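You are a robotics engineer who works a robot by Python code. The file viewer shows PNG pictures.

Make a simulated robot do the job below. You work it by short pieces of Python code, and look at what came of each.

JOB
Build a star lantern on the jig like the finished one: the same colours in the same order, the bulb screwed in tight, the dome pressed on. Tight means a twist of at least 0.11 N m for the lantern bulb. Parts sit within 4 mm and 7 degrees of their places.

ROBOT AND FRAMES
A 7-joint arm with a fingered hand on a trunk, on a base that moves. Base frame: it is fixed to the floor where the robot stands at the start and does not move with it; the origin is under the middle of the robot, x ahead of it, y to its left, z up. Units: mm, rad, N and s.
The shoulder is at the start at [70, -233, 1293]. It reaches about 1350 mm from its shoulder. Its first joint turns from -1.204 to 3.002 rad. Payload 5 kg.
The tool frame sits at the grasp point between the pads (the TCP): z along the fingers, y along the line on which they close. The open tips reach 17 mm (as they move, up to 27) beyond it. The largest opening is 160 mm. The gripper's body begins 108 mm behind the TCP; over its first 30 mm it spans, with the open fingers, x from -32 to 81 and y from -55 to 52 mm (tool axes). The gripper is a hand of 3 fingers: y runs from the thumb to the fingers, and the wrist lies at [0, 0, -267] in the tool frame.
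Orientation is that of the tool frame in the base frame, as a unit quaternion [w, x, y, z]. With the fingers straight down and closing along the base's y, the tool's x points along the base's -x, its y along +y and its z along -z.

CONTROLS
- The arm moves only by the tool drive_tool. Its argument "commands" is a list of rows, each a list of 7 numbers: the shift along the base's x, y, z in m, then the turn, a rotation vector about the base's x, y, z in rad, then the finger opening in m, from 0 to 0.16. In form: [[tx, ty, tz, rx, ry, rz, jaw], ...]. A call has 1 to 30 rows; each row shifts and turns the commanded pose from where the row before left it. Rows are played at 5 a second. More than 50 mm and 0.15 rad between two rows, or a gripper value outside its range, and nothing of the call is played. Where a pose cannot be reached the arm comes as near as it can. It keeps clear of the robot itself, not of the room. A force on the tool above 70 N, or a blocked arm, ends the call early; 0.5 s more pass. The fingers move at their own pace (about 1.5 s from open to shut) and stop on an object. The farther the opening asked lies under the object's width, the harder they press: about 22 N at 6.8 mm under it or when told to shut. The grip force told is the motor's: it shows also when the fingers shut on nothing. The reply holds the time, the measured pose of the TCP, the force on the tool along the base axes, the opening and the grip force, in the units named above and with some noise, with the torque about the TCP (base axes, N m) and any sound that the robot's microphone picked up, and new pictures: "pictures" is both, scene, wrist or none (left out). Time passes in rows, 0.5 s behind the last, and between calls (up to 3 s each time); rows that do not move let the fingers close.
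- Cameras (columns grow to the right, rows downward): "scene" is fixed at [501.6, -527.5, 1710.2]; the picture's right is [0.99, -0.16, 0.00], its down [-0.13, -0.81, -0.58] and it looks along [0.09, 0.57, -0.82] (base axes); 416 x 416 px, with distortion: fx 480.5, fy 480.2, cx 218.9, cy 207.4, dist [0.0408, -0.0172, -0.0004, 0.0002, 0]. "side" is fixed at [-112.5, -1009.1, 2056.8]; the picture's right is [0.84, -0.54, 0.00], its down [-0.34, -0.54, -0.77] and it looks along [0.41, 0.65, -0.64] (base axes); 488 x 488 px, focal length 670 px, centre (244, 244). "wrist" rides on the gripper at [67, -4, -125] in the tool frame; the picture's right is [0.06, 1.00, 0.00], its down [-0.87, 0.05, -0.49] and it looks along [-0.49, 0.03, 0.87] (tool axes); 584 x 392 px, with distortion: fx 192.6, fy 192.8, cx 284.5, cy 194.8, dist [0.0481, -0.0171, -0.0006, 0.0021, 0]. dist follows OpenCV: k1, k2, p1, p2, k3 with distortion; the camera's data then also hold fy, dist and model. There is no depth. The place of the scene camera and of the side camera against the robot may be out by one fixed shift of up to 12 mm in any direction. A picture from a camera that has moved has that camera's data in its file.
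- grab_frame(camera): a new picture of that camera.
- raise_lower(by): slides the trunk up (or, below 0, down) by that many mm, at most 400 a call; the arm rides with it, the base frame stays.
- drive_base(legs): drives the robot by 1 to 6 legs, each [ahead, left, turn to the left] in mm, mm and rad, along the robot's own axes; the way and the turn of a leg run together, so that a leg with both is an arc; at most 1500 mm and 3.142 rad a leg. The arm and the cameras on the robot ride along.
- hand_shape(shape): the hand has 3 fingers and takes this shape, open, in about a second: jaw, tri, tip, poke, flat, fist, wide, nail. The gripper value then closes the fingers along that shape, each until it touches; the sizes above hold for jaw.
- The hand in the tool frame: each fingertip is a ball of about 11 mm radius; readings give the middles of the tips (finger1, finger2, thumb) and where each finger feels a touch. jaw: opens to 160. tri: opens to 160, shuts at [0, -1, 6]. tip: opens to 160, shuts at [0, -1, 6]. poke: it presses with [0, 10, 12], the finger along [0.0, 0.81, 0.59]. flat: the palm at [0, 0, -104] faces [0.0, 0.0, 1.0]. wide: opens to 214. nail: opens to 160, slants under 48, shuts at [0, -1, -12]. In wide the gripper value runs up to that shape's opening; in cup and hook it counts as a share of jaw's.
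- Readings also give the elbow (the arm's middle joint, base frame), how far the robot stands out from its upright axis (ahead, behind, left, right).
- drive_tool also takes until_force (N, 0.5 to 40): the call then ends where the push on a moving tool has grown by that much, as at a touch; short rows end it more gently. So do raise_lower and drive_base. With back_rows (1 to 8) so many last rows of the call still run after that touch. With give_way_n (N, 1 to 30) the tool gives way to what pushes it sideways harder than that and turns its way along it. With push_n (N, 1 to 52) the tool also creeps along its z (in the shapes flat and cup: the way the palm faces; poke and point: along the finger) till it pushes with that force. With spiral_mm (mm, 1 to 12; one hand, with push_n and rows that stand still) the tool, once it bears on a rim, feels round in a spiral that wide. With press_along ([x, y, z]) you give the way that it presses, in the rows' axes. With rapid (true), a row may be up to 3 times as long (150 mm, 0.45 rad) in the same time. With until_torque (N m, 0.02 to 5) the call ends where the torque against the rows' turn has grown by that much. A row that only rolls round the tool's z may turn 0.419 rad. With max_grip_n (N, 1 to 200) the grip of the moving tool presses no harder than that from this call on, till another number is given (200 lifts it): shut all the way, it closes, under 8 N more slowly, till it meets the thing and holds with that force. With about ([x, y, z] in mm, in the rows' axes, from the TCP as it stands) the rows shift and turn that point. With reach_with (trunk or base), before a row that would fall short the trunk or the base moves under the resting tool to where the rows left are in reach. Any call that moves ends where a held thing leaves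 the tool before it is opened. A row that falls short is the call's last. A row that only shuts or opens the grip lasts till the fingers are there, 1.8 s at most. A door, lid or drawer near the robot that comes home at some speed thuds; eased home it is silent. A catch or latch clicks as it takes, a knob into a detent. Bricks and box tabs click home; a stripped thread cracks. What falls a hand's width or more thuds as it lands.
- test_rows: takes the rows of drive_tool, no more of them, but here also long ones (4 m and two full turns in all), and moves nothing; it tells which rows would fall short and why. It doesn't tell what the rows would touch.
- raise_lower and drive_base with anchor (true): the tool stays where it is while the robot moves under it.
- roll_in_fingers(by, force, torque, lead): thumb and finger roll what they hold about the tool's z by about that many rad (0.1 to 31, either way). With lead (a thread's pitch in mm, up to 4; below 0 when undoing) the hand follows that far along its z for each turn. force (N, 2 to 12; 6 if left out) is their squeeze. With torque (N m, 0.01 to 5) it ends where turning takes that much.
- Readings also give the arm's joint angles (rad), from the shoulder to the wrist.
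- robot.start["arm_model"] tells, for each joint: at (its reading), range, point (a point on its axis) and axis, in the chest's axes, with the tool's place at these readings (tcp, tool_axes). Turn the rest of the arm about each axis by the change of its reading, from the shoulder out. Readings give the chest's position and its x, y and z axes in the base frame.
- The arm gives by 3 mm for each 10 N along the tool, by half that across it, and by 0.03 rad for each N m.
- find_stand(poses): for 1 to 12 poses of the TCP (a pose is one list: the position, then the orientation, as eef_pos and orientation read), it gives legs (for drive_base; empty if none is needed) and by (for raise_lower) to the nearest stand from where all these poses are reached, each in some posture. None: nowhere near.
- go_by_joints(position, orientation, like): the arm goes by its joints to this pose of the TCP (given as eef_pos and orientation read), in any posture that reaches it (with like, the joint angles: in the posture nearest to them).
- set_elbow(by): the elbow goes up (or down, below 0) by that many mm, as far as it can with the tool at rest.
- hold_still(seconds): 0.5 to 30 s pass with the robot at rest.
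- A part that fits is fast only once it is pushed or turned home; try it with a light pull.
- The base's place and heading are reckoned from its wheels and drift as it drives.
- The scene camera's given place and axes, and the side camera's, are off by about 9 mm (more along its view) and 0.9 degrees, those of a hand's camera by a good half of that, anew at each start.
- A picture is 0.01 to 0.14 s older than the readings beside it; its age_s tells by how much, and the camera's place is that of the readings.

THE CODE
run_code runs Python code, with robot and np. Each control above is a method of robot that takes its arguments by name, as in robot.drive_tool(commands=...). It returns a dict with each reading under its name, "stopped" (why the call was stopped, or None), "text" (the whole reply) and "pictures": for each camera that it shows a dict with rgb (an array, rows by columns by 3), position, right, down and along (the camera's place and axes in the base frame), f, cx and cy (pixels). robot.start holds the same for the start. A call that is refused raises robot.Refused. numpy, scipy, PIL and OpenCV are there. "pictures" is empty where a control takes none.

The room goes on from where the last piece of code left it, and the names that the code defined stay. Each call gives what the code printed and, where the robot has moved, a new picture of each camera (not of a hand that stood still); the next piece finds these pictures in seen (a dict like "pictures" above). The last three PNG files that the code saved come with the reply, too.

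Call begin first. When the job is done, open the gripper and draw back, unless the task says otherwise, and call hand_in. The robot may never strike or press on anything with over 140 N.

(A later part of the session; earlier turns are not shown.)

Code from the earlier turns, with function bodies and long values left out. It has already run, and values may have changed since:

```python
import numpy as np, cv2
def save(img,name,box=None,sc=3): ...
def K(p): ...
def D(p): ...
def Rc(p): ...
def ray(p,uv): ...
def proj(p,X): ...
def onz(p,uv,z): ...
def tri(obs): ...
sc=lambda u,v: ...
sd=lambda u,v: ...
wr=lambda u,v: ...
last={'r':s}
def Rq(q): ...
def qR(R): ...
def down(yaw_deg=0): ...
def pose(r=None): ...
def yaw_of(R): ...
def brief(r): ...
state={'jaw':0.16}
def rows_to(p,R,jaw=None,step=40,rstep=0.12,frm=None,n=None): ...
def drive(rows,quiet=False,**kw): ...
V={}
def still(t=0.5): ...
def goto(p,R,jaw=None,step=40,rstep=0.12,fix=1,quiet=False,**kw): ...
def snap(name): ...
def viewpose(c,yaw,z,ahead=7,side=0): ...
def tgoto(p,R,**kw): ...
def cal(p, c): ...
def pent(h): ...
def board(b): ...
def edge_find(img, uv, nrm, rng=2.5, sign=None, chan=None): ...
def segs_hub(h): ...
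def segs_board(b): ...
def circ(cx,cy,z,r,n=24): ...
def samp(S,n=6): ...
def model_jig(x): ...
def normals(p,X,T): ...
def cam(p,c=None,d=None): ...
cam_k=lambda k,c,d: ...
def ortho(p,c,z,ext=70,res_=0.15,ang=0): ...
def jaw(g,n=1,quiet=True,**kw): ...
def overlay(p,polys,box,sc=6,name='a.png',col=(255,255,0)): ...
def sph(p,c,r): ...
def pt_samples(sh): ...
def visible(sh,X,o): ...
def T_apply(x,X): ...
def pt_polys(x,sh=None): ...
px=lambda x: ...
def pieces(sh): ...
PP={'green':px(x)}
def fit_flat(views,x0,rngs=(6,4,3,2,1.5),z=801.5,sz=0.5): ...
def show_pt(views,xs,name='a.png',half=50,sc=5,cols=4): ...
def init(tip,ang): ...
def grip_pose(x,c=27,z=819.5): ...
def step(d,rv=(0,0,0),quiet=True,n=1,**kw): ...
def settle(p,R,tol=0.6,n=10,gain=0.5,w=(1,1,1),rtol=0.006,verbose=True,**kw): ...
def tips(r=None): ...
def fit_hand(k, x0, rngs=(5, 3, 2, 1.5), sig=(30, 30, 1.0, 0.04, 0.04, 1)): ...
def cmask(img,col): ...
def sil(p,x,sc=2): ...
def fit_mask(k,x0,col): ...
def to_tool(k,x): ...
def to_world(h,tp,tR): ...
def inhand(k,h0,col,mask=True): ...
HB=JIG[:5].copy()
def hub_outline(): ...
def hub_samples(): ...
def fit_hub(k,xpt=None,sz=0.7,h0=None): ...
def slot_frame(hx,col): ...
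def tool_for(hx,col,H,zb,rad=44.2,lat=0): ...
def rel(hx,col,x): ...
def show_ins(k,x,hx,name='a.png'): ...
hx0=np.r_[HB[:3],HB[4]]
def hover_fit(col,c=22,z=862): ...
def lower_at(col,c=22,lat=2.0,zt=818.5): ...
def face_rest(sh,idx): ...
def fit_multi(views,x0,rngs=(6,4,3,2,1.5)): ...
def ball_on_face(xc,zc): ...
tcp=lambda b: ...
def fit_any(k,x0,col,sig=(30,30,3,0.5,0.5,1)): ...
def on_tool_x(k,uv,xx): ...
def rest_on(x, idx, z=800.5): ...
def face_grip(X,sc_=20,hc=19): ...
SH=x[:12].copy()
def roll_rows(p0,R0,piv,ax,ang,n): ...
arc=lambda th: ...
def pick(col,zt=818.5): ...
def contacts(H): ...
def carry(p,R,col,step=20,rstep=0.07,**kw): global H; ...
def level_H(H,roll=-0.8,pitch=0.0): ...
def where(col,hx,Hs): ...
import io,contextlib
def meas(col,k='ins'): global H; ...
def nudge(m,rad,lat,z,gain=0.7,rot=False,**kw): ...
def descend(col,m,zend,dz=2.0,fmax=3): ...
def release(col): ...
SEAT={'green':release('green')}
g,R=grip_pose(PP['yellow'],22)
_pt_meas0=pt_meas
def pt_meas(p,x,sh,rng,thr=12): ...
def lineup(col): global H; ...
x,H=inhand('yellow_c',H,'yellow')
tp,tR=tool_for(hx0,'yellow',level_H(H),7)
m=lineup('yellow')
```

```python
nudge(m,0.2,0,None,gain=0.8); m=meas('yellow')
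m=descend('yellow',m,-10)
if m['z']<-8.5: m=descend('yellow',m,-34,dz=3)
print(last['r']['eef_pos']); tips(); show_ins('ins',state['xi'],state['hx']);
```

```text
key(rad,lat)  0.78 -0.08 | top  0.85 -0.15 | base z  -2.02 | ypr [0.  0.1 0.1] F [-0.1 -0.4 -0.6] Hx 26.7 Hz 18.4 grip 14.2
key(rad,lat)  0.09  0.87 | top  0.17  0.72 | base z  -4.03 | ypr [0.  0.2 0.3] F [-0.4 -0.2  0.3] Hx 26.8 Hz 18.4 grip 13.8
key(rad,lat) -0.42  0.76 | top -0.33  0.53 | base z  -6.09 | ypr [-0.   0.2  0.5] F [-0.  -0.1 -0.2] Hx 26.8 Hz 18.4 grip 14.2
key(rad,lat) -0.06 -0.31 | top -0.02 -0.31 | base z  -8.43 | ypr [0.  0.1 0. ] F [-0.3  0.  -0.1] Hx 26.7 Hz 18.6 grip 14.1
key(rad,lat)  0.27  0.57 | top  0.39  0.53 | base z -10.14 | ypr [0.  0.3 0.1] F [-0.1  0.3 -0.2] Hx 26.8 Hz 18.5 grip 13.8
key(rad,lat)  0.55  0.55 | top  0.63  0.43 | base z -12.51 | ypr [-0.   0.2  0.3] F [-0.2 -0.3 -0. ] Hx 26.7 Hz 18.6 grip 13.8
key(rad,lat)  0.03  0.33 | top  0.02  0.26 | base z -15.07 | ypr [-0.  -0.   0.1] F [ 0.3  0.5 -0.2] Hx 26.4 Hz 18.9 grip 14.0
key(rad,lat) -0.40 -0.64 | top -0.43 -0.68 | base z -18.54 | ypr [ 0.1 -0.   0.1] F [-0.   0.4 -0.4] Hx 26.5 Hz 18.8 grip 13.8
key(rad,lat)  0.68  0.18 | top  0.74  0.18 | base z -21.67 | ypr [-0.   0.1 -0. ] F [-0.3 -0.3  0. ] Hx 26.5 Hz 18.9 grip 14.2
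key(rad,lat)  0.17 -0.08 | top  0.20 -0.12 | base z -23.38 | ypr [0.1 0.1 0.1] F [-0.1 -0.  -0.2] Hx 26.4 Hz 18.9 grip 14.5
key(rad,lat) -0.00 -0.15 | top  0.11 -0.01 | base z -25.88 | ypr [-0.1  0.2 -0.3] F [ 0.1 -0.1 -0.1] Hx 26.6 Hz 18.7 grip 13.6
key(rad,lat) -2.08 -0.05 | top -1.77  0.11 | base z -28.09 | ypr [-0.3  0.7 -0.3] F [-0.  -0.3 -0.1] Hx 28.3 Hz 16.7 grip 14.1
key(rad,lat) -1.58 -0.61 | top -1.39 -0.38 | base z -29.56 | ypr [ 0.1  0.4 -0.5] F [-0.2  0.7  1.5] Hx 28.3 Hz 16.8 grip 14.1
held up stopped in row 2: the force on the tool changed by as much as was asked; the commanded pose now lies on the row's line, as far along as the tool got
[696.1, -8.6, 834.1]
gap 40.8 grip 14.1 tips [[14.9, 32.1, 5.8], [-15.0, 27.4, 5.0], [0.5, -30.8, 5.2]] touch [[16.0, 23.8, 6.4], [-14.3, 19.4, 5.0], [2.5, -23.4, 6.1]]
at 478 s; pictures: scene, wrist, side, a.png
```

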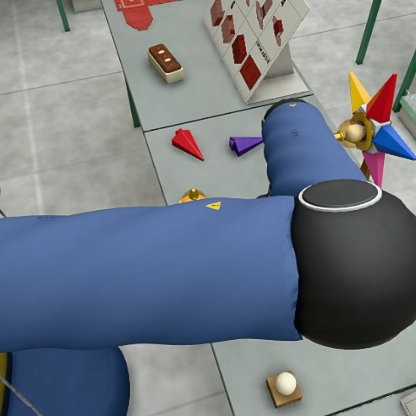

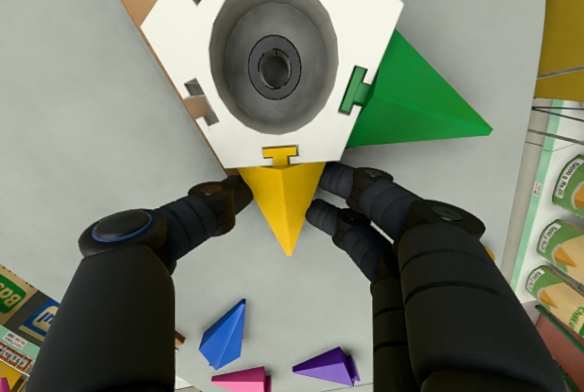

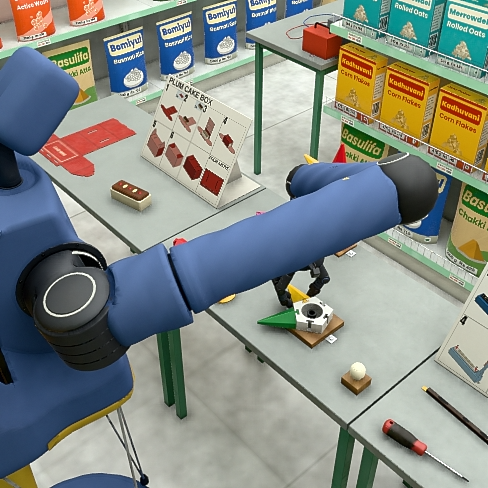

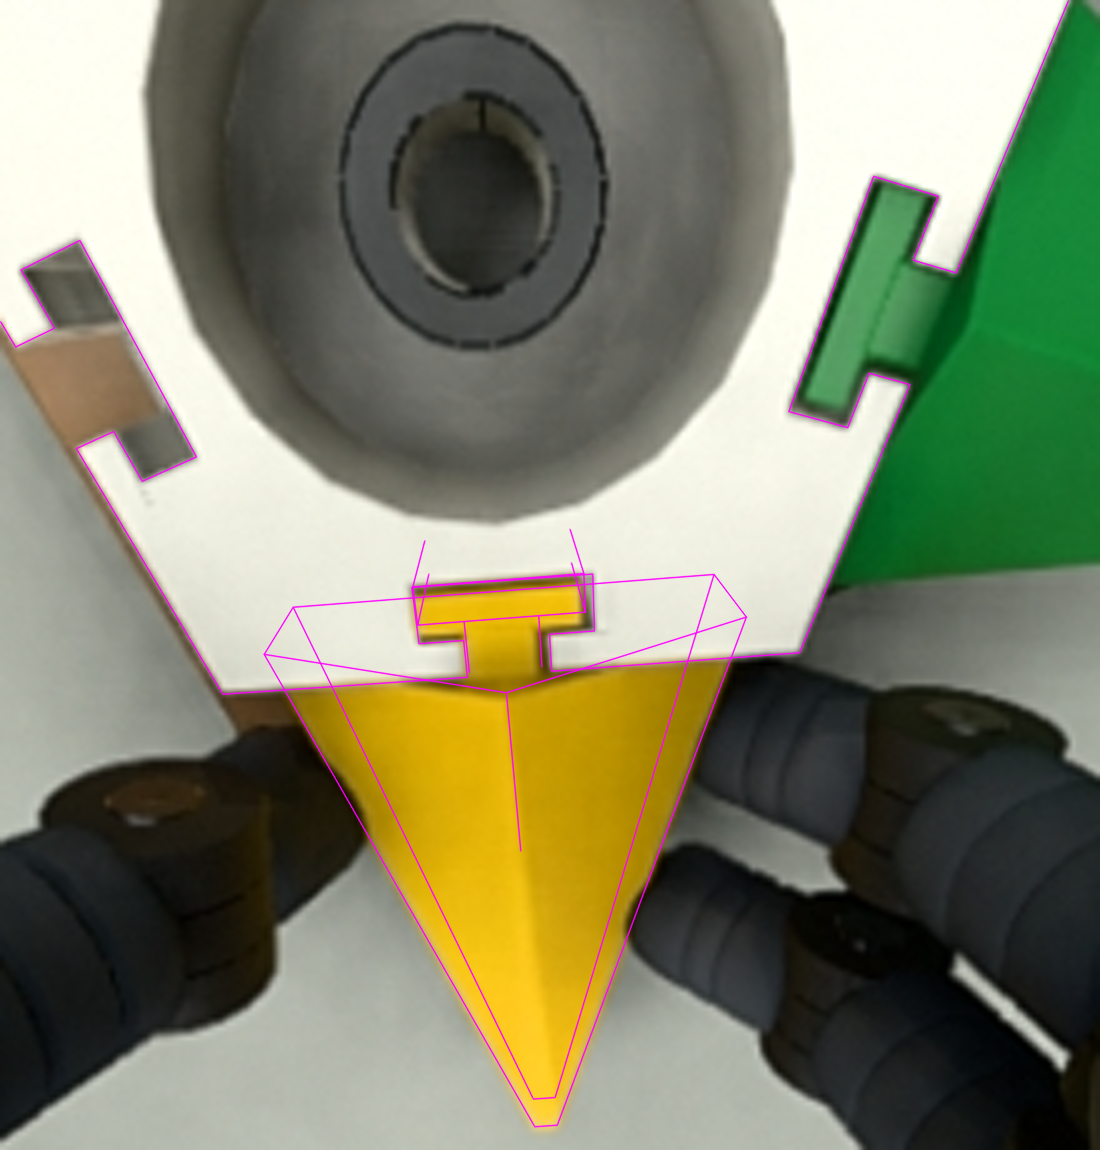

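```python
SEAT['yellow']=release('yellow')
step((0,0,25),n=2)
tgoto([700,160,900],down(180),fix=0,quiet=True)
tgoto([700,200,885],down(270),fix=0); print(last['r']['joint angles'],last['r']['elbow'])
jaw(160); snap('b0')
PP['blue']=fit_flat(['b0','f9','g0','s0','s2'],PP['blue'],rngs=(4,3,2,1.5),z=799.5,sz=0.3)
print(T_apply(PP['blue'],pieces(SH)[0][0])[[0,4,5]])
save(V['b0']['rgb'],'b.png',None,2)
```

```text
hub [681.343 -78.38  847.927] ang 8.52 med 0.10 120
fit [688.454 -38.197 820.33 ] yaw/pitch/roll [80.393  3.252 -2.308] med 0.08 n 78
key bottom (rad,lat,z) [ -3.211  -0.259 -24.165] key top [-1.679  0.825  2.77 ] yaw/pitch/roll [-0.127  3.252 -2.308]
t 490.7 pos [697.1 198.8 885.3] yaw -89.8 z-ax [-0.01  -0.001 -1.   ] F [-0.6, -0.2, 0.1] T [0.01, 0.01, 0.01] gap 63.7 grip 0.1 | stop: None
    joints allow a turn about the tool's z of: [6.109, -0.175]
[2.063, -0.169, -2.339, 1.665, -0.684, 0.415, -2.883] [565.9, -111.4, 1527.6]
flat fit [836.837 216.685 798.799] ang 232.4 med 0.24 n 622
[[814.093 234.192 798.799]
 [859.581 199.177 798.799]
 [777.727 143.179 798.799]]
at 492 s; pictures: scene, wrist, side, a.png, b.png
```

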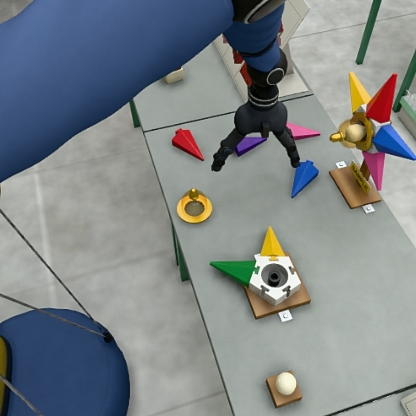

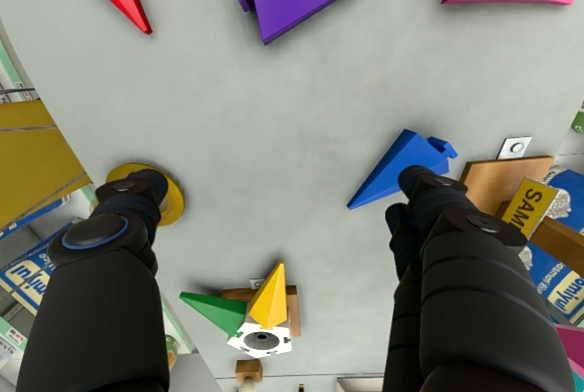

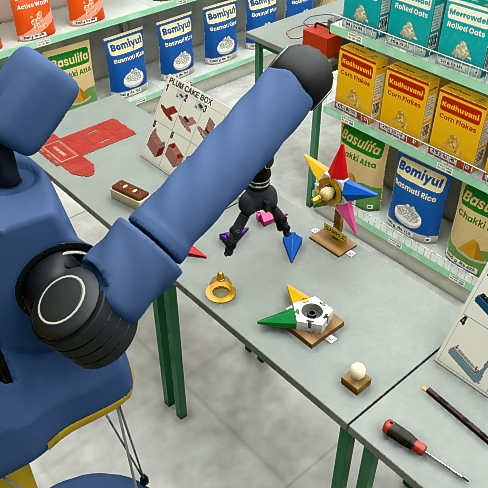

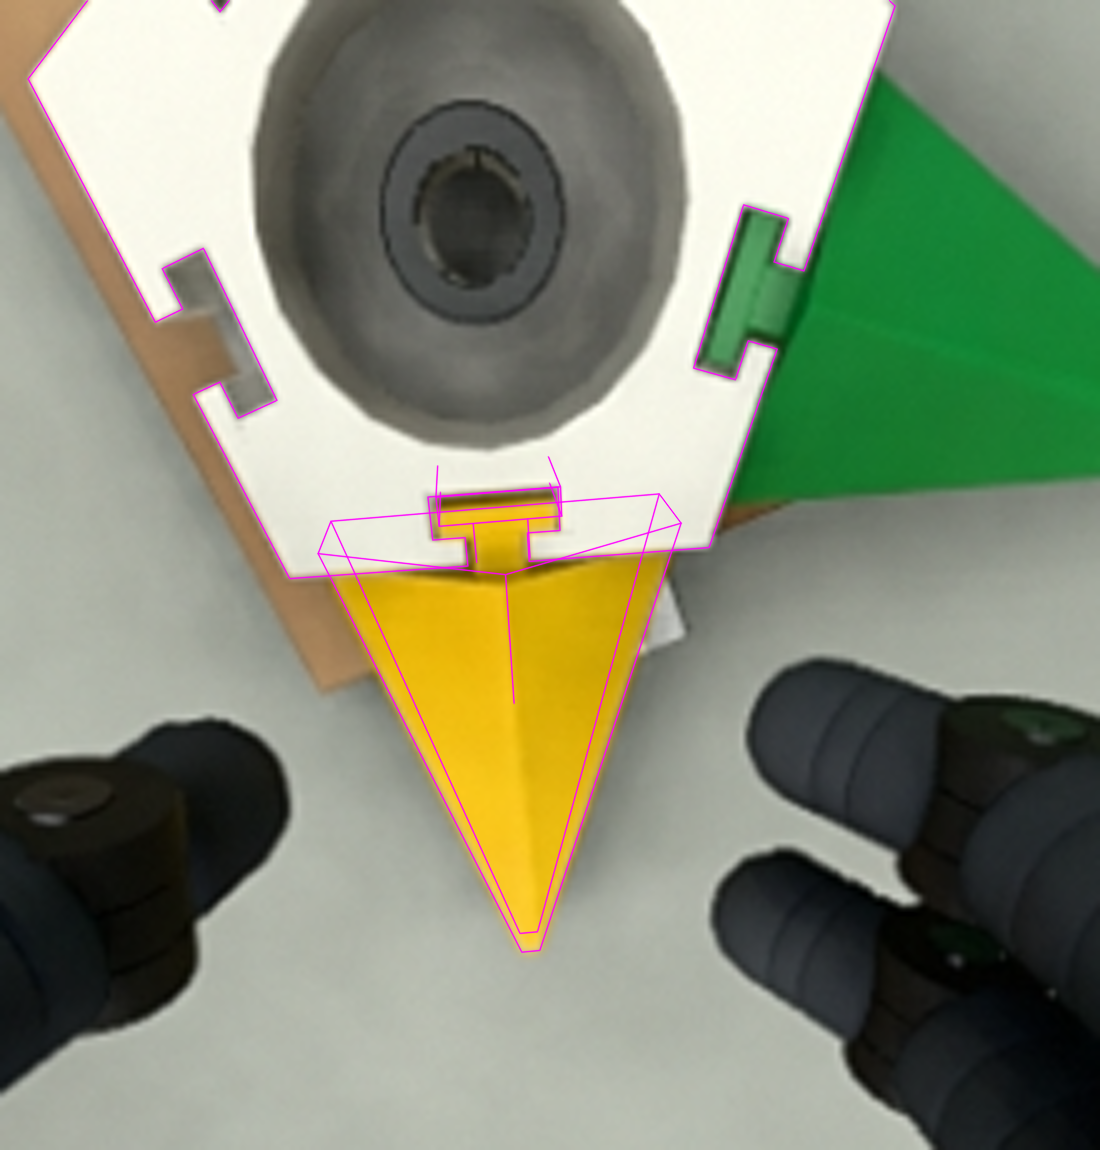

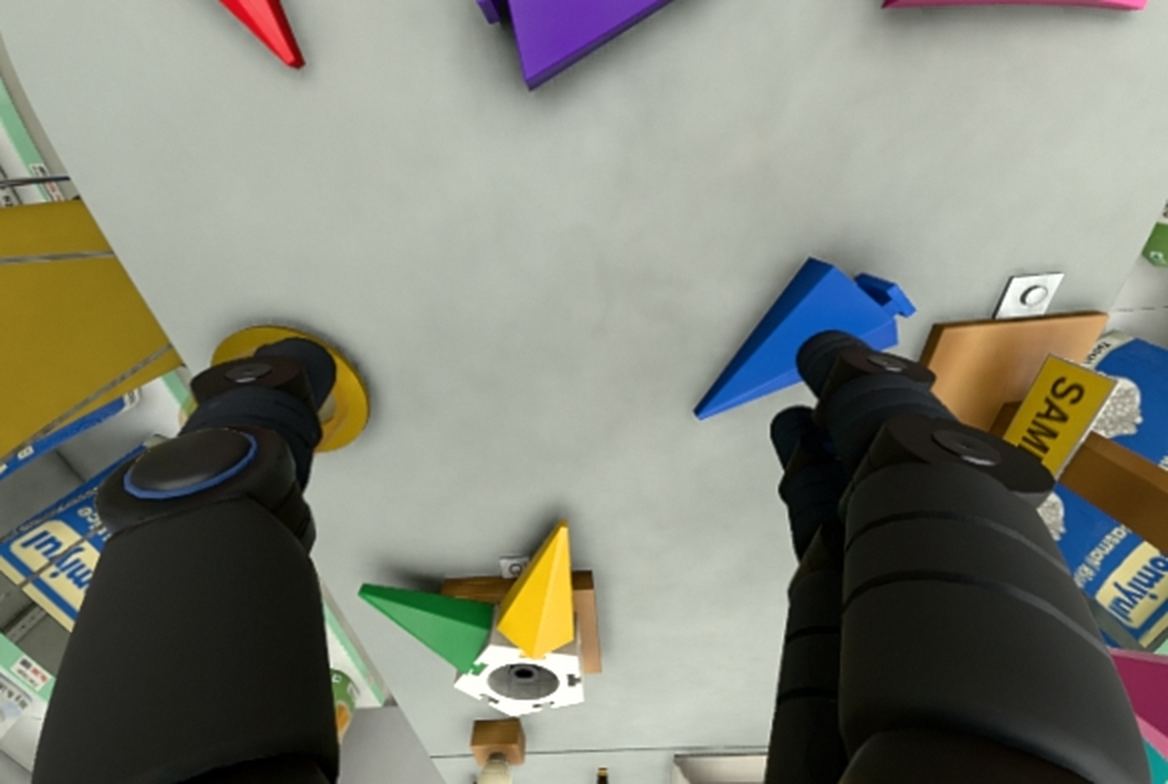

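```python
p=cam(V['b0']); print('base corner top',onz(p,(469,162),811),'bottom',onz(p,(466,162),800), onz(p,(459,182),800))
R=down(270); fx=873.5; ty_=199
tgoto([740,ty_,868],R,fix=0,step=15,until_force=3,quiet=True)
tgoto([fx-91-3,ty_,866],R,fix=0,step=8,until_force=3,quiet=True); settle([fx-91,ty_,864],R,tol=1); tips(); print(last['r']['elbow'])
p=cam(snap('b1')); 
tp,tR=pose(); cs=[tp+tR.apply(t)+[0,0,-43] for t in last['r']['fingertips'][:2]]; print(cs)
```

```text
base corner top [880.856 207.68  811.   ] bottom [888.713 204.271 800.   ] [893.08  181.421 800.   ]
settled 1 err [ 0.6 -0.5 -0.5] rot [-0.081 -0.243  0.   ] F [0.8, 0.6, 0.2]
gap 159.7 grip 0.0 tips [[15.0, 90.2, 7.3], [-14.8, 90.3, 7.4], [-0.5, -91.6, 5.9]] touch None
[576.2, -94.2, 1489.7]
[array([872.93 , 213.39 , 813.662]), array([873.031, 183.59 , 813.604])]
at 498 s; pictures: scene, wrist, side
```

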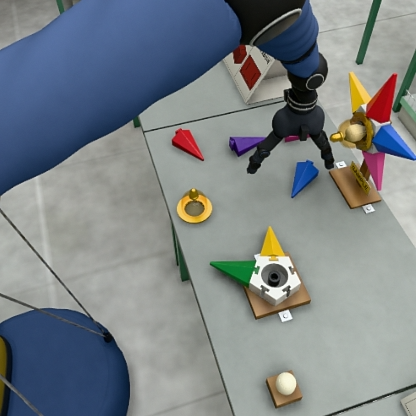

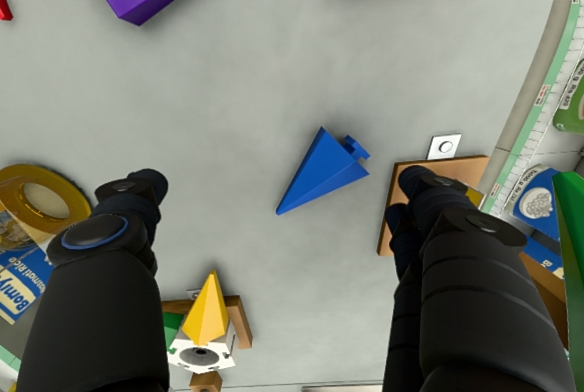

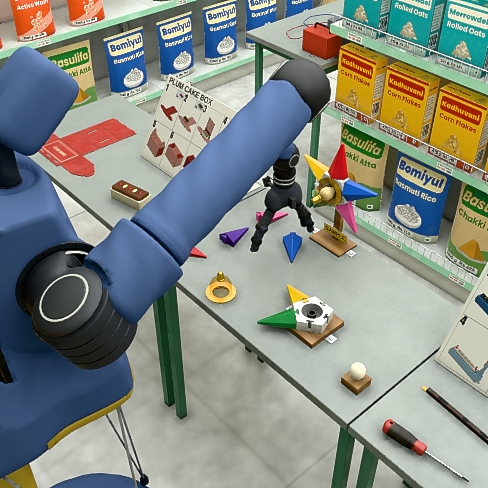

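```python
fx=870.5
goto([fx-90.5,ty_,842],R,fix=0,step=5,until_force=2.5,quiet=True); settle([fx-90.5,ty_,840],R,tol=1)
goto([fx-90.5,ty_,824],R,fix=0,step=3,until_force=2.5,quiet=True); settle([fx-91,ty_,822],R,tol=0.9); tips()
r=step((-40,0,0),n=8,until_force=4); brief(r); snap('b2')
if not r['stopped']:
    r=step((-72,0,0),n=12,until_force=4); brief(r); step((6,0,0),n=2); step((0,0,50),n=4); snap('b3')
```

```text
settled 3 err [0.4 0.  0.2] rot [-0.081 -0.243 -0.081] F [-0.2, -0.4, -0.4]
settled 3 err [ 0.6 -0.2  0. ] rot [-0. -0.  0.] F [0.7, 0.2, 0.1]
gap 159.7 grip 0.1 tips [[15.0, 90.2, 7.3], [-14.8, 90.3, 7.4], [-0.5, -91.6, 5.9]] touch None
t 506.3 pos [740.4 198.4 821.2] yaw -90.0 z-ax [ 0.001  0.001 -1.   ] F [-0.8, 0.1, -0.4] T [0.01, -0.03, 0.0] gap 159.7 grip 0.1 | stop: None
    joints allow a turn about the tool's z of: [6.283, -0.175]
t 510.1 pos [667.7 198.5 821. ] yaw -90.0 z-ax [ 0.  0. -1.] F [-0.4, -0.1, 0.1] T [-0.01, -0.03, 0.0] gap 159.7 grip 0.0 | stop: None
    joints allow a turn about the tool's z of: [6.109, -0.175]
at 513 s; pictures: scene, wrist, side
```

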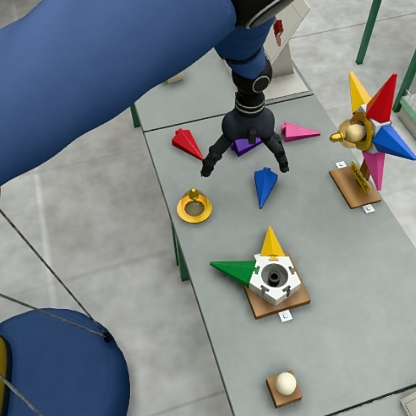

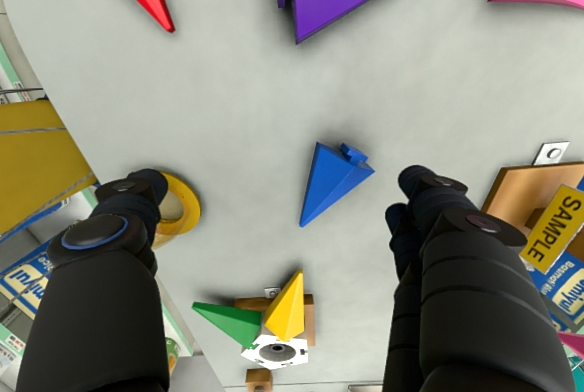

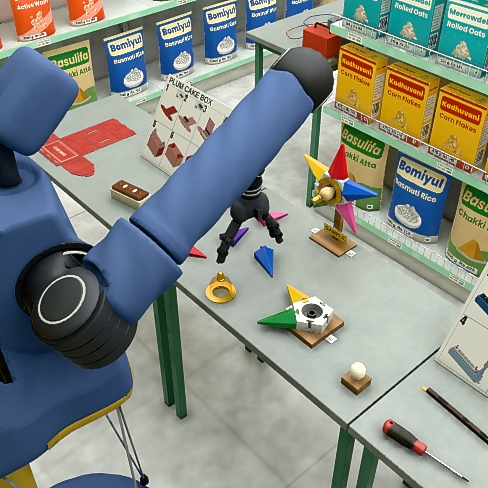

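```python
p=cam(V['b3']); t=onz(p,(301,226),803); b=onz(p,(352,158),830); print(t,b)
x0=init(t,np.degrees(np.arctan2(*(t-b)[[1,0]]))); x0[2]=800; PP['blue']=fit_flat(['b3'],fit_mask('b3',x0,'blue'),rngs=(3,2,1.5),z=800,sz=0.1)
jaw(68)
g,R=grip_pose(PP['blue'],22); tgoto([g[0],g[1],872],R,fix=0)
hover_fit('blue')
x,H=pick('blue'); show_pt(['blue_g'],[x],half=80,sc=5)
```

```text
[699.538 121.004 803.   ] [729.622 215.303 830.   ]
flat fit [730.477 210.98  799.999] ang -110.0 med 0.18 n 140
t 516.1 pos [723.1 190.5 870.8] yaw -110.2 z-ax [ 0.004  0.001 -1.   ] F [0.2, 0.4, -0.1] T [0.0, 0.01, 0.0] gap 67.7 grip 0.1 | stop: None
    joints allow a turn about the tool's z of: [5.934, -0.524]
flat fit [729.346 210.754 800.499] ang -109.8 med 0.17 n 126
settled 4 err [-0.283  0.425  0.6  ] rot [ 0.16  -0.028  0.243] F [0.5, 0.5, 0.1]
flat fit [731.043 211.564 800.495] ang -109.7 med 0.35 n 124
settled 10 err [-1.805  0.921  0.7  ] rot [-0.281 -0.198  0.176] F [0.4, 0.1, 0.5]
t 529.4 pos [722.7 191.6 818.7] yaw -109.5 z-ax [ 0.003 -0.005 -1.   ] F [-0.1, -0.8, 0.3] T [0.0, -0.02, -0.03] gap 67.9 grip 0.0 | stop: None
    mean force: [-0.21, 0.04, 1.26]
    touch: [[17.1, 45.2, 18.7], -, -]
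gap 43.6 grip 6.1 tips [[14.4, 33.4, 5.8], [-15.0, 30.5, 5.7], [-0.3, -33.1, 3.7]] touch [[15.8, 26.0, 7.8], [-14.2, 20.4, 4.4], [3.8, -23.1, 5.8]]
gap 41.6 grip 14.2 tips [[14.4, 33.4, 5.8], [-15.3, 28.7, 6.3], [-0.3, -32.3, 4.4]] touch [[16.1, 25.1, 7.2], [-13.3, 20.4, 6.2], [4.3, -23.5, 4.6]]
fit [729.158 215.574 799.127] yaw/pitch/roll [-101.658    0.261   -0.71 ] med 0.10 n 92
in tool [23.993 -2.263 19.179] [ 7.878  0.496 -0.961]
f1 s 10.6 h 13.0 wall 17.8
f2 s 40.9 h 13.1 wall 13.7
th s 16.9 h 14.2 wall 16.9
at 535 s; pictures: scene, wrist, side, a.png
```

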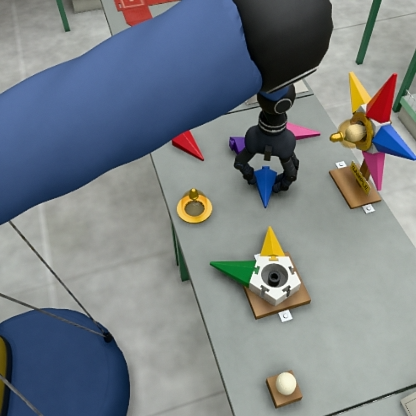

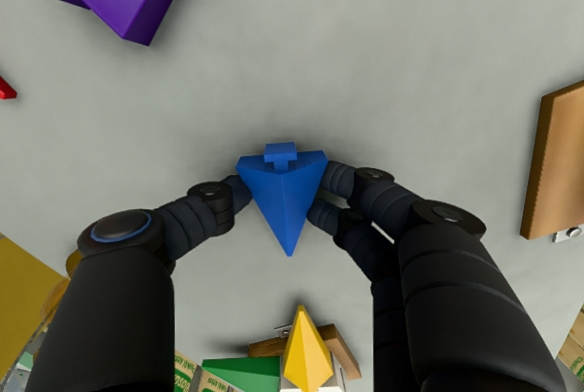

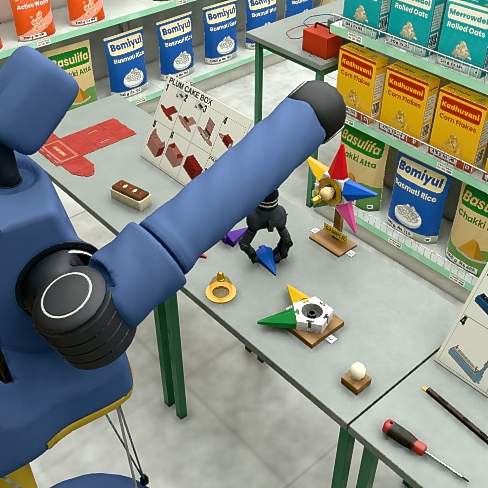

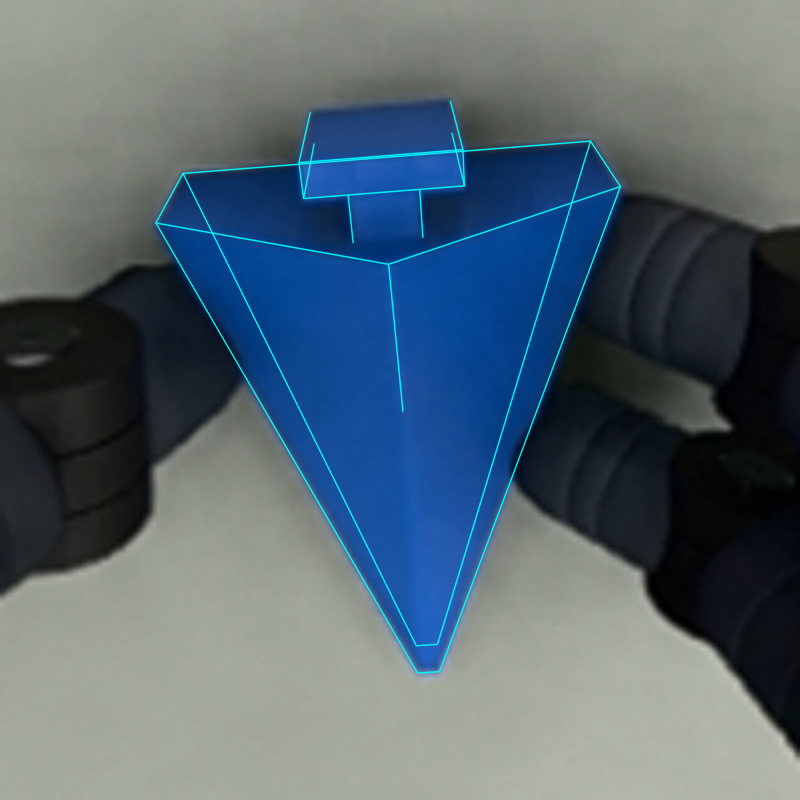

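```python
step((0,0,7),n=2); x,H=inhand('blue_c',H,'blue')
carry([700,180,827],down(170),'blue')
carry([700,180,827],down(70),'blue')
carry([700,175,827],down(-40),'blue')
carry([775,65,827],down(-45),'blue')
carry([815,-30,827],down(-55),'blue')
tp,tR=tool_for(hx0,'blue',level_H(H),7); print(tp,yaw_of(tR))
carry([810,-150,827],tR,'blue')
carry([800,-155,tp[2]+2],tR,'blue',step=12)
m=lineup('blue'); show_ins('ins',state['xi'],state['hx']);
```

```text
fit [730.377 214.193 806.309] yaw/pitch/roll [-101.637    0.254   -0.767] med 0.12 n 94
in tool [23.89  -2.312 19.298] [ 7.898  0.489 -1.018]
at [699.5, 181.9, 827.8] gap 41.5 grip 14.0 F [-1.1, 0.4, 0.7]
fit [723.831 180.129 808.691] yaw/pitch/roll [177.929   0.425  -1.483] med 0.12 n 93
in tool [23.928 -2.402 19.459] [ 7.916  0.293 -1.145]
at [699.5, 177.0, 827.2] gap 41.5 grip 13.8 F [-0.6, -0.7, -0.3]
fit [693.403 153.963 807.695] yaw/pitch/roll [77.563  0.123 -0.983] med 0.13 n 99
in tool [24.121 -2.246 19.205] [ 7.672  0.363 -1.074]
at [698.0, 174.0, 828.0] gap 41.5 grip 14.2 F [0.6, 0.0, 0.7]
fit [677.848 187.738 808.913] yaw/pitch/roll [-32.117   0.561  -1.486] med 0.12 n 100
in tool [24.154 -2.346 19.37 ] [ 7.654  0.361 -1.326]
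at [778.1, 64.8, 824.7] gap 41.5 grip 13.9 F [-0.5, 0.2, -0.4]
fit [759.354  79.959 805.46 ] yaw/pitch/roll [-37.596   0.381  -1.623] med 0.14 n 102
in tool [24.19  -2.408 19.326] [ 7.688  0.41  -1.512]
at [813.8, -29.3, 828.4] gap 41.3 grip 13.7 F [-0.5, -0.2, 0.4]
fit [797.551 -11.086 809.156] yaw/pitch/roll [-47.09    0.34   -1.709] med 0.14 n 99
in tool [24.178 -2.429 19.326] [ 7.681  0.379 -1.601]
[ 710.782 -141.602  873.917] -71.01762966885059
at [809.5, -149.7, 826.7] gap 41.3 grip 14.2 F [0.9, 0.4, -0.3]
fit [ 799.872 -127.835  806.874] yaw/pitch/roll [-63.379   0.006   0.356] med 0.11 n 99
in tool [24.261 -2.263 19.29 ] [ 7.559  0.387 -0.884]
at [799.7, -154.9, 875.9] gap 41.3 grip 13.5 F [0.5, 1.0, -1.1]
fit [ 790.321 -132.586  856.743] yaw/pitch/roll [-64.048   0.446   1.204] med 0.15 n 106
in tool [24.427 -2.042 18.988] [ 7.389  0.453 -0.232]
key(rad,lat)  0.89 -1.74 | top  1.06 -1.96 | base z   8.37 | ypr [0.5 0.4 0.5] F [-0.2  0.2 -0.4] Hx 24.3 Hz 19.2 grip 14.3
key(rad,lat)  0.12  0.59 | top  0.03  0.48 | base z   4.02 | ypr [-0.  -0.2  0.2] F [ 0.   0.2 -0.3] Hx 24.3 Hz 19.4 grip 14.3
key(rad,lat)  0.65 -0.55 | top  0.49 -0.75 | base z   0.31 | ypr [-0.1 -0.3  0.4] F [0.3 0.4 0.1] Hx 24.1 Hz 19.6 grip 13.9
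key(rad,lat)  0.30 -0.07 | top  0.14 -0.19 | base z  -1.93 | ypr [-0.1 -0.3  0.2] F [-0.2  0.4 -0.3] Hx 24.1 Hz 19.6 grip 14.8
at 571 s; pictures: scene, wrist, side, a.png
```

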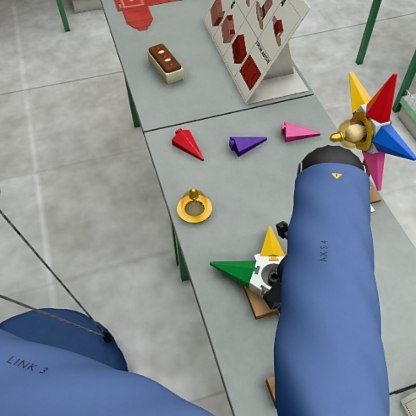

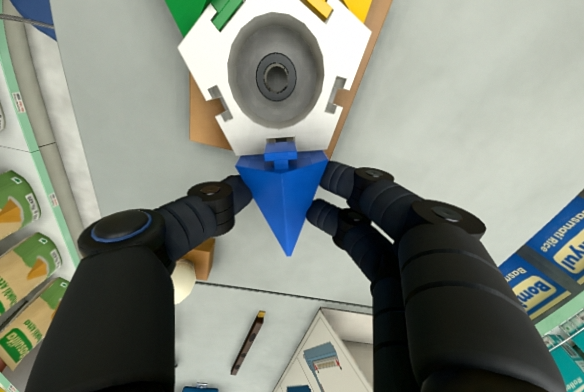

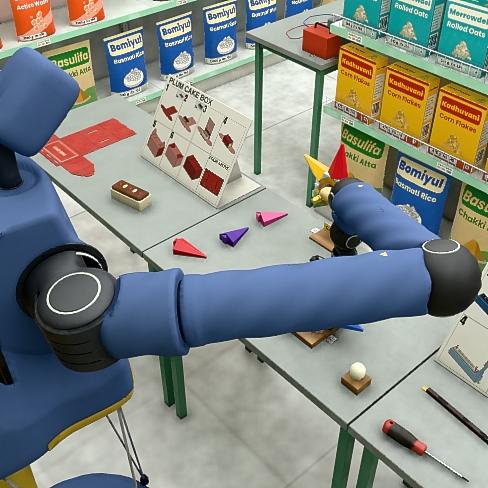

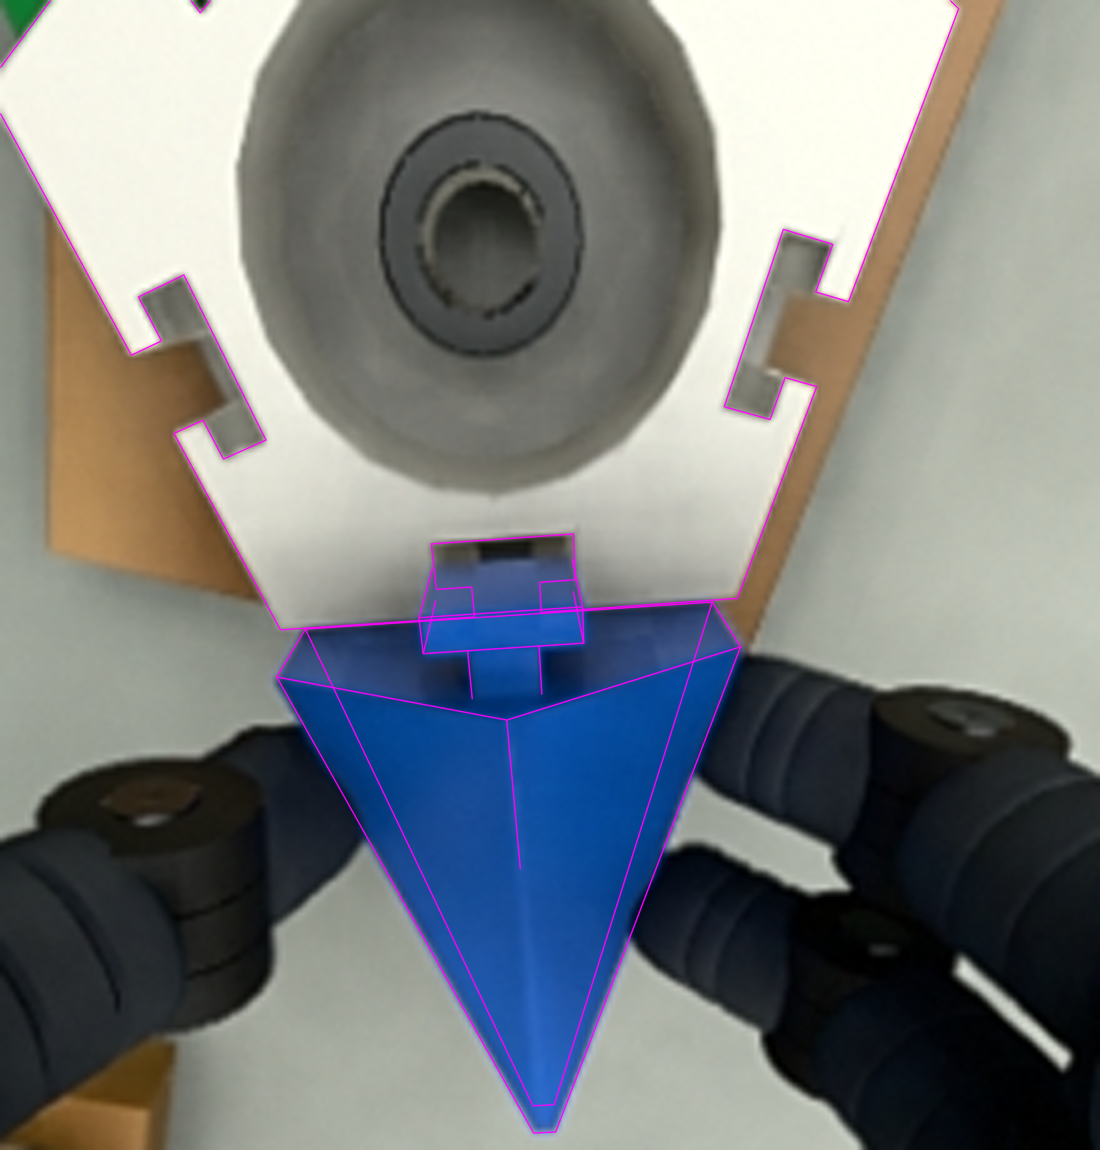

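```python
_meas0=meas
def meas(col,k='ins'):
    global H
    if pose()[0][2]>846: return _meas0(col,k)
    p=snap(k); xi=to_world(H,p['tp'],p['tR'])
    with contextlib.redirect_stdout(io.StringIO()): h=fit_hub(k,xi)
    c,Rs=slot_frame(h,col); kb=Rs.inv().apply(T_apply(xi,np.array([[-7.7,0,3],[-7.7,0,30],[0,0,0]]))-c)-[[36.45,0,0],[36.45,0,0],[44.15,0,0]]
    F=Rs.inv().apply(last['r'].get('mean force',last['r']['force'])); state['xi']=xi; state['hx']=h
    print('(fixed H) key %5.2f %5.2f base z %6.2f tcp z %.1f F'%(kb[0,0],kb[0,1],kb[2,2],p['tp'][2]),np.round(F,1),'grip',last['r']['grip_force'])
    return dict(rad=kb[0,0],lat=kb[0,1],z=kb[2,2],e=np.zeros(3),Rs=Rs,F=F,top=kb[1])
m=descend('blue',m,-10)
if m['z']<-8.5: m=descend('blue',m,-35,dz=3)
print(last['r']['eef_pos']); tips()
if pose()[0][2]<835.6: SEAT['blue']=release('blue')
else: show_ins('ins',state['xi'],state['hx'])
```

```text
key(rad,lat)  0.17 -0.09 | top -0.38 -0.46 | base z  -3.65 | ypr [-0.1 -1.2  0.8] F [ 0.   0.1 -0.3] Hx 24.0 Hz 19.9 grip 13.4
key(rad,lat)  0.74 -0.21 | top  0.19 -0.55 | base z  -6.02 | ypr [-0.1 -1.2  0.7] F [ 0.  -0.7 -0.2] Hx 24.0 Hz 19.9 grip 14.2
key(rad,lat)  0.14  0.64 | top -0.36  0.20 | base z  -8.09 | ypr [-0.1 -1.1  0.9] F [-0.2  0.2 -0.4] Hx 24.2 Hz 19.6 grip 13.8
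key(rad,lat)  0.44  0.30 | top  0.05 -0.09 | base z  -9.00 | ypr [-0.2 -0.8  0.8] F [ 0.1  0.3 -0.3] Hx 24.6 Hz 19.1 grip 14.0
key(rad,lat) -0.23 -0.36 | top -0.62 -0.62 | base z -10.53 | ypr [-0.1 -0.8  0.6] F [ 0.1  0.2 -0.2] Hx 24.5 Hz 19.2 grip 14.0
key(rad,lat) -0.50 -0.53 | top -0.80 -1.00 | base z -12.84 | ypr [-0.2 -0.6  1. ] F [ 1.8 -0.2  0.6] Hx 24.6 Hz 18.9 grip 14.6
key(rad,lat)  0.24 -0.27 | top  0.02 -0.66 | base z -15.26 | ypr [-0.1 -0.5  0.8] F [ 0.2  0.4 -0. ] Hx 24.9 Hz 18.5 grip 14.2
key(rad,lat) -0.80  0.97 | top -0.90  0.35 | base z -17.06 | ypr [-0.8 -0.2  1.3] F [-0.  -0.6 -0.3] Hx 25.4 Hz 17.8 grip 14.2
(fixed H) key -0.29  0.68 base z -20.04 tcp z 845.5 F [ 0.3 -0.  -0.3] grip 13.9
(fixed H) key -0.56 -0.20 base z -23.11 tcp z 843.5 F [ 0.1 -0.1 -0.4] grip 14.4
(fixed H) key -0.16  0.91 base z -25.67 tcp z 840.3 F [ 0.3 -0.1 -0. ] grip 14.3
(fixed H) key -0.70 -0.06 base z -29.58 tcp z 835.9 F [ 0.   0.3 -0.6] grip 13.8
(fixed H) key -0.13 -0.17 base z -31.28 tcp z 833.9 F [ 0.1 -0.3  1.5] grip 14.3
held up stopped in row 2: the force on the tool changed by as much as was asked; the commanded pose now lies on the row's line, as far along as the tool got
[713.3, -143.4, 833.9]
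gap 41.2 grip 14.3 tips [[14.7, 31.9, 5.7], [-15.2, 27.5, 5.8], [-0.3, -32.3, 4.4]] touch [[17.0, 25.5, 7.2], [-13.7, 20.4, 6.0], [4.7, -23.5, 4.6]]
hub [682.984 -80.577 848.395] ang 9.17 med 0.10 123
fit [ 701.604 -117.722  819.873] yaw/pitch/roll [-63.876   2.059   0.992] med 0.10 n 80
key bottom (rad,lat,z) [ -2.537  -0.306 -25.246] key top [-1.576 -0.791  1.732] yaw/pitch/roll [-1.041  2.059  0.992]
at 592 s; pictures: scene, wrist, side, a.png
```

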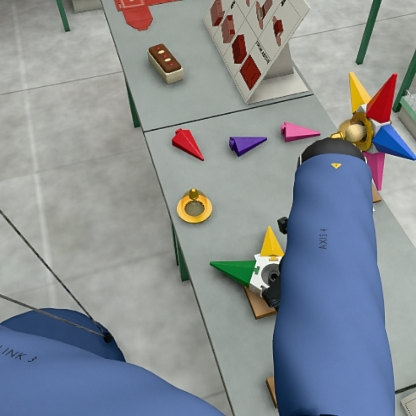

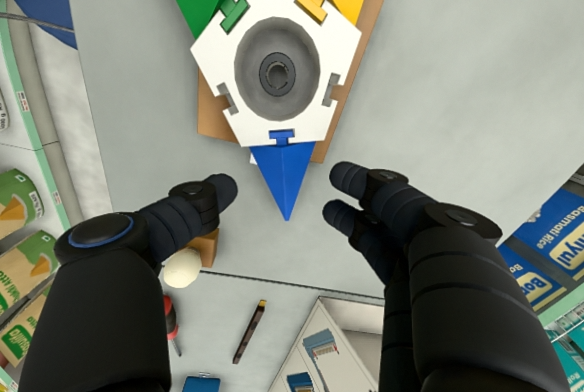

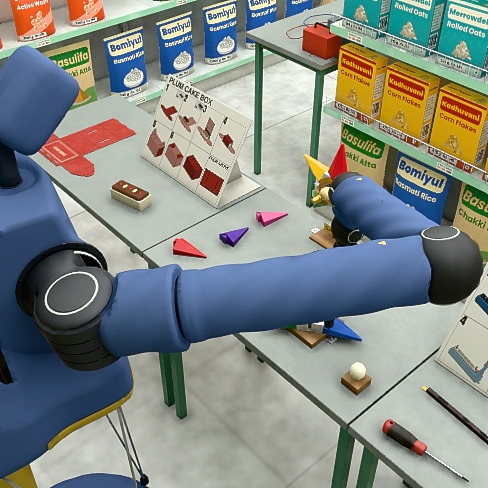

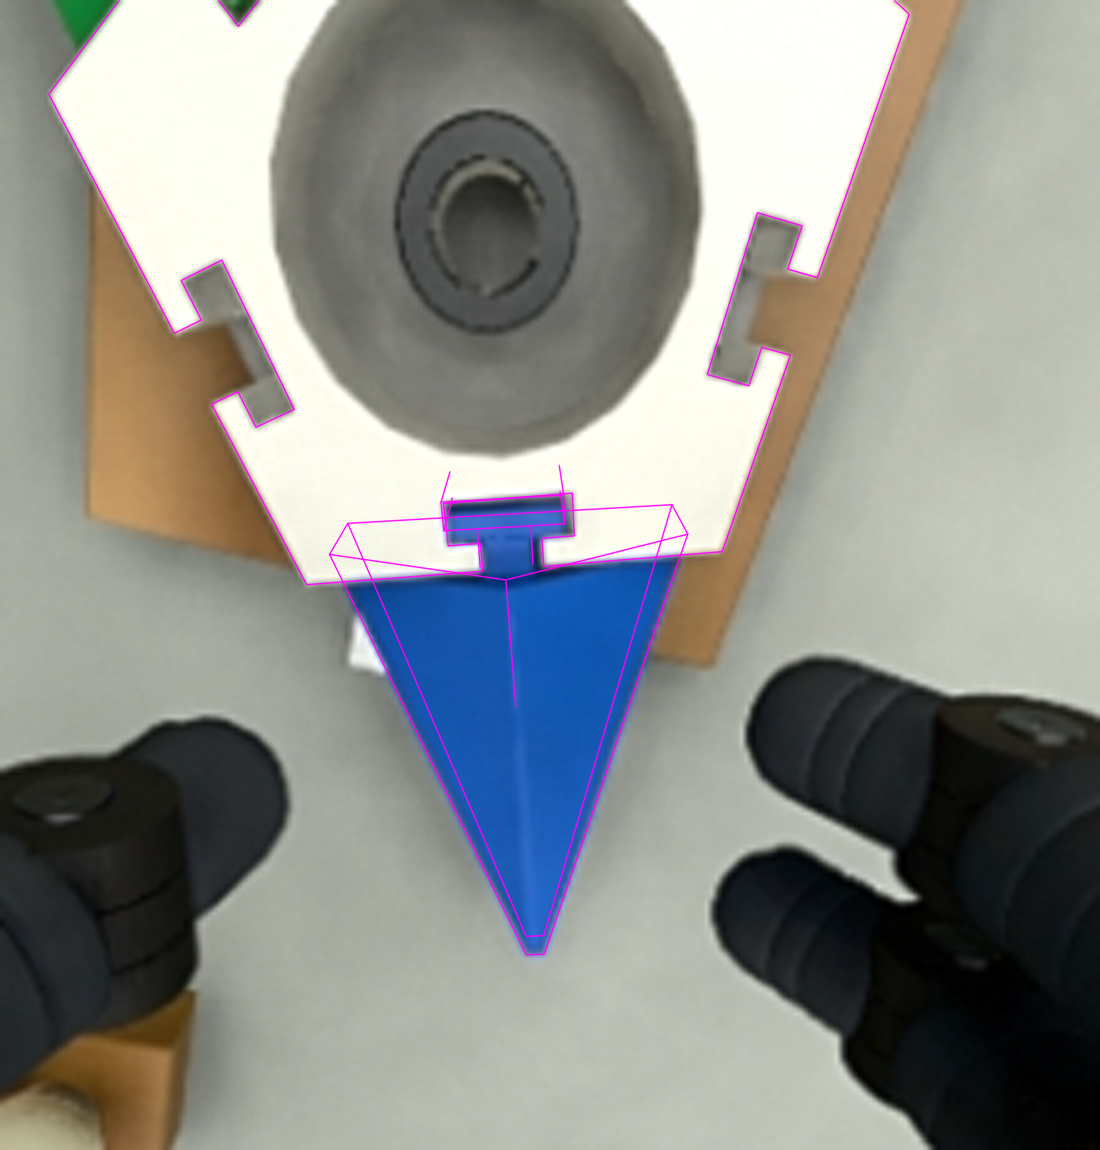

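```python
step((0,0,30),n=2); jaw(68)
tgoto([690,0,915],down(-20),fix=0,quiet=True)
tgoto([690,260,900],down(-10),fix=0); print(last['r']['joint angles'],last['r']['elbow'])
snap('p0'); PP['pink']=fit_flat(['p0','s2','s0','f8'],PP['pink'],rngs=(4,3,2,1.5),z=799.5,sz=0.3)
g,R=grip_pose(PP['pink'],22); print(g)
a_=[740,g[1]+5,880]; b_=[g[0],g[1],865]
rows=rows_to(a_,R)+rows_to(b_,R,frm=(np.array(a_),R))+rows_to([g[0],g[1],812],R,frm=(np.array(b_),R))
print(robot.test_rows(commands=[[float(v) for v in w] for w in rows])['text'])
```

```text
t 597.8 pos [690.9 260.6 897.4] yaw -10.3 z-ax [-0.008 -0.003 -1.   ] F [0.1, 0.0, -0.8] T [0.01, 0.01, -0.03] gap 67.4 grip 0.0 | stop: None
    joints allow a turn about the tool's z of: [1.222, -3.665]
[1.785, -0.11, -1.93, 1.508, -1.204, 0.239, 1.803] [612.0, -137.5, 1398.5]
flat fit [813.567 352.282 796.052] ang -10.2 med 0.20 n 437
[835.219 348.384 819.5  ]
every row is in reach
fingertips at the last pose, as now bent (base frame): [[828.0, 394.0, 806.0], [858.0, 388.0, 807.0], [827.0, 302.0, 808.0]]
at 598 s; pictures: scene, wrist, side
```

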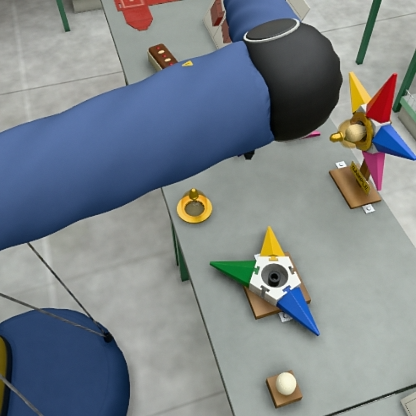

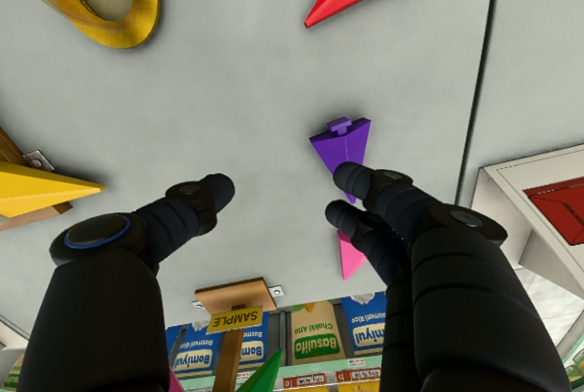

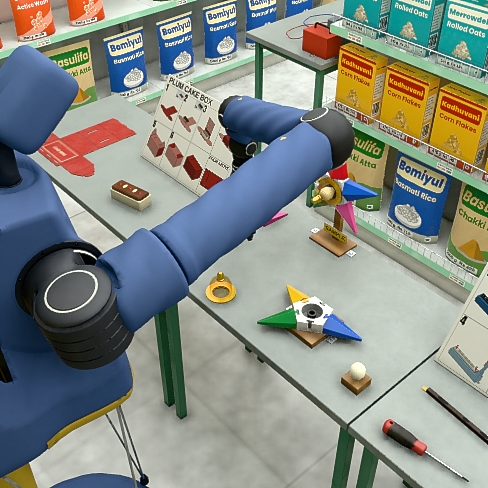

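```python
tgoto(a_,R,fix=0,step=20,quiet=True)
tgoto(b_,R,fix=0,step=10,until_force=4); print(last['r']['joint angles'],last['r']['elbow'])
k=hover_fit('pink')
sd_=robot.grab_frame(camera='side')['pictures']['side']['rgb']; sc2=robot.grab_frame(camera='scene')['pictures']['scene']['rgb']
save(sd_,'a.png',(170,50,400,280),4); save(sc2,'b.png',(200,0,416,216),4)
```

```text
t 605.2 pos [838.4 347.7 865.5] yaw -10.2 z-ax [ 0.002 -0.    -1.   ] F [0.3, 0.0, -0.4] T [0.01, -0.02, -0.02] gap 67.4 grip 0.0 | stop: None
    joints allow a turn about the tool's z of: [1.745, -4.538]
[1.696, -0.394, -2.105, 0.817, -1.201, 0.471, 1.449] [575.4, 13.5, 1337.0]
flat fit [811.954 352.692 800.499] ang -10.0 med 0.19 n 126
at 606 s; pictures: scene, wrist, side, a.png, b.png
```

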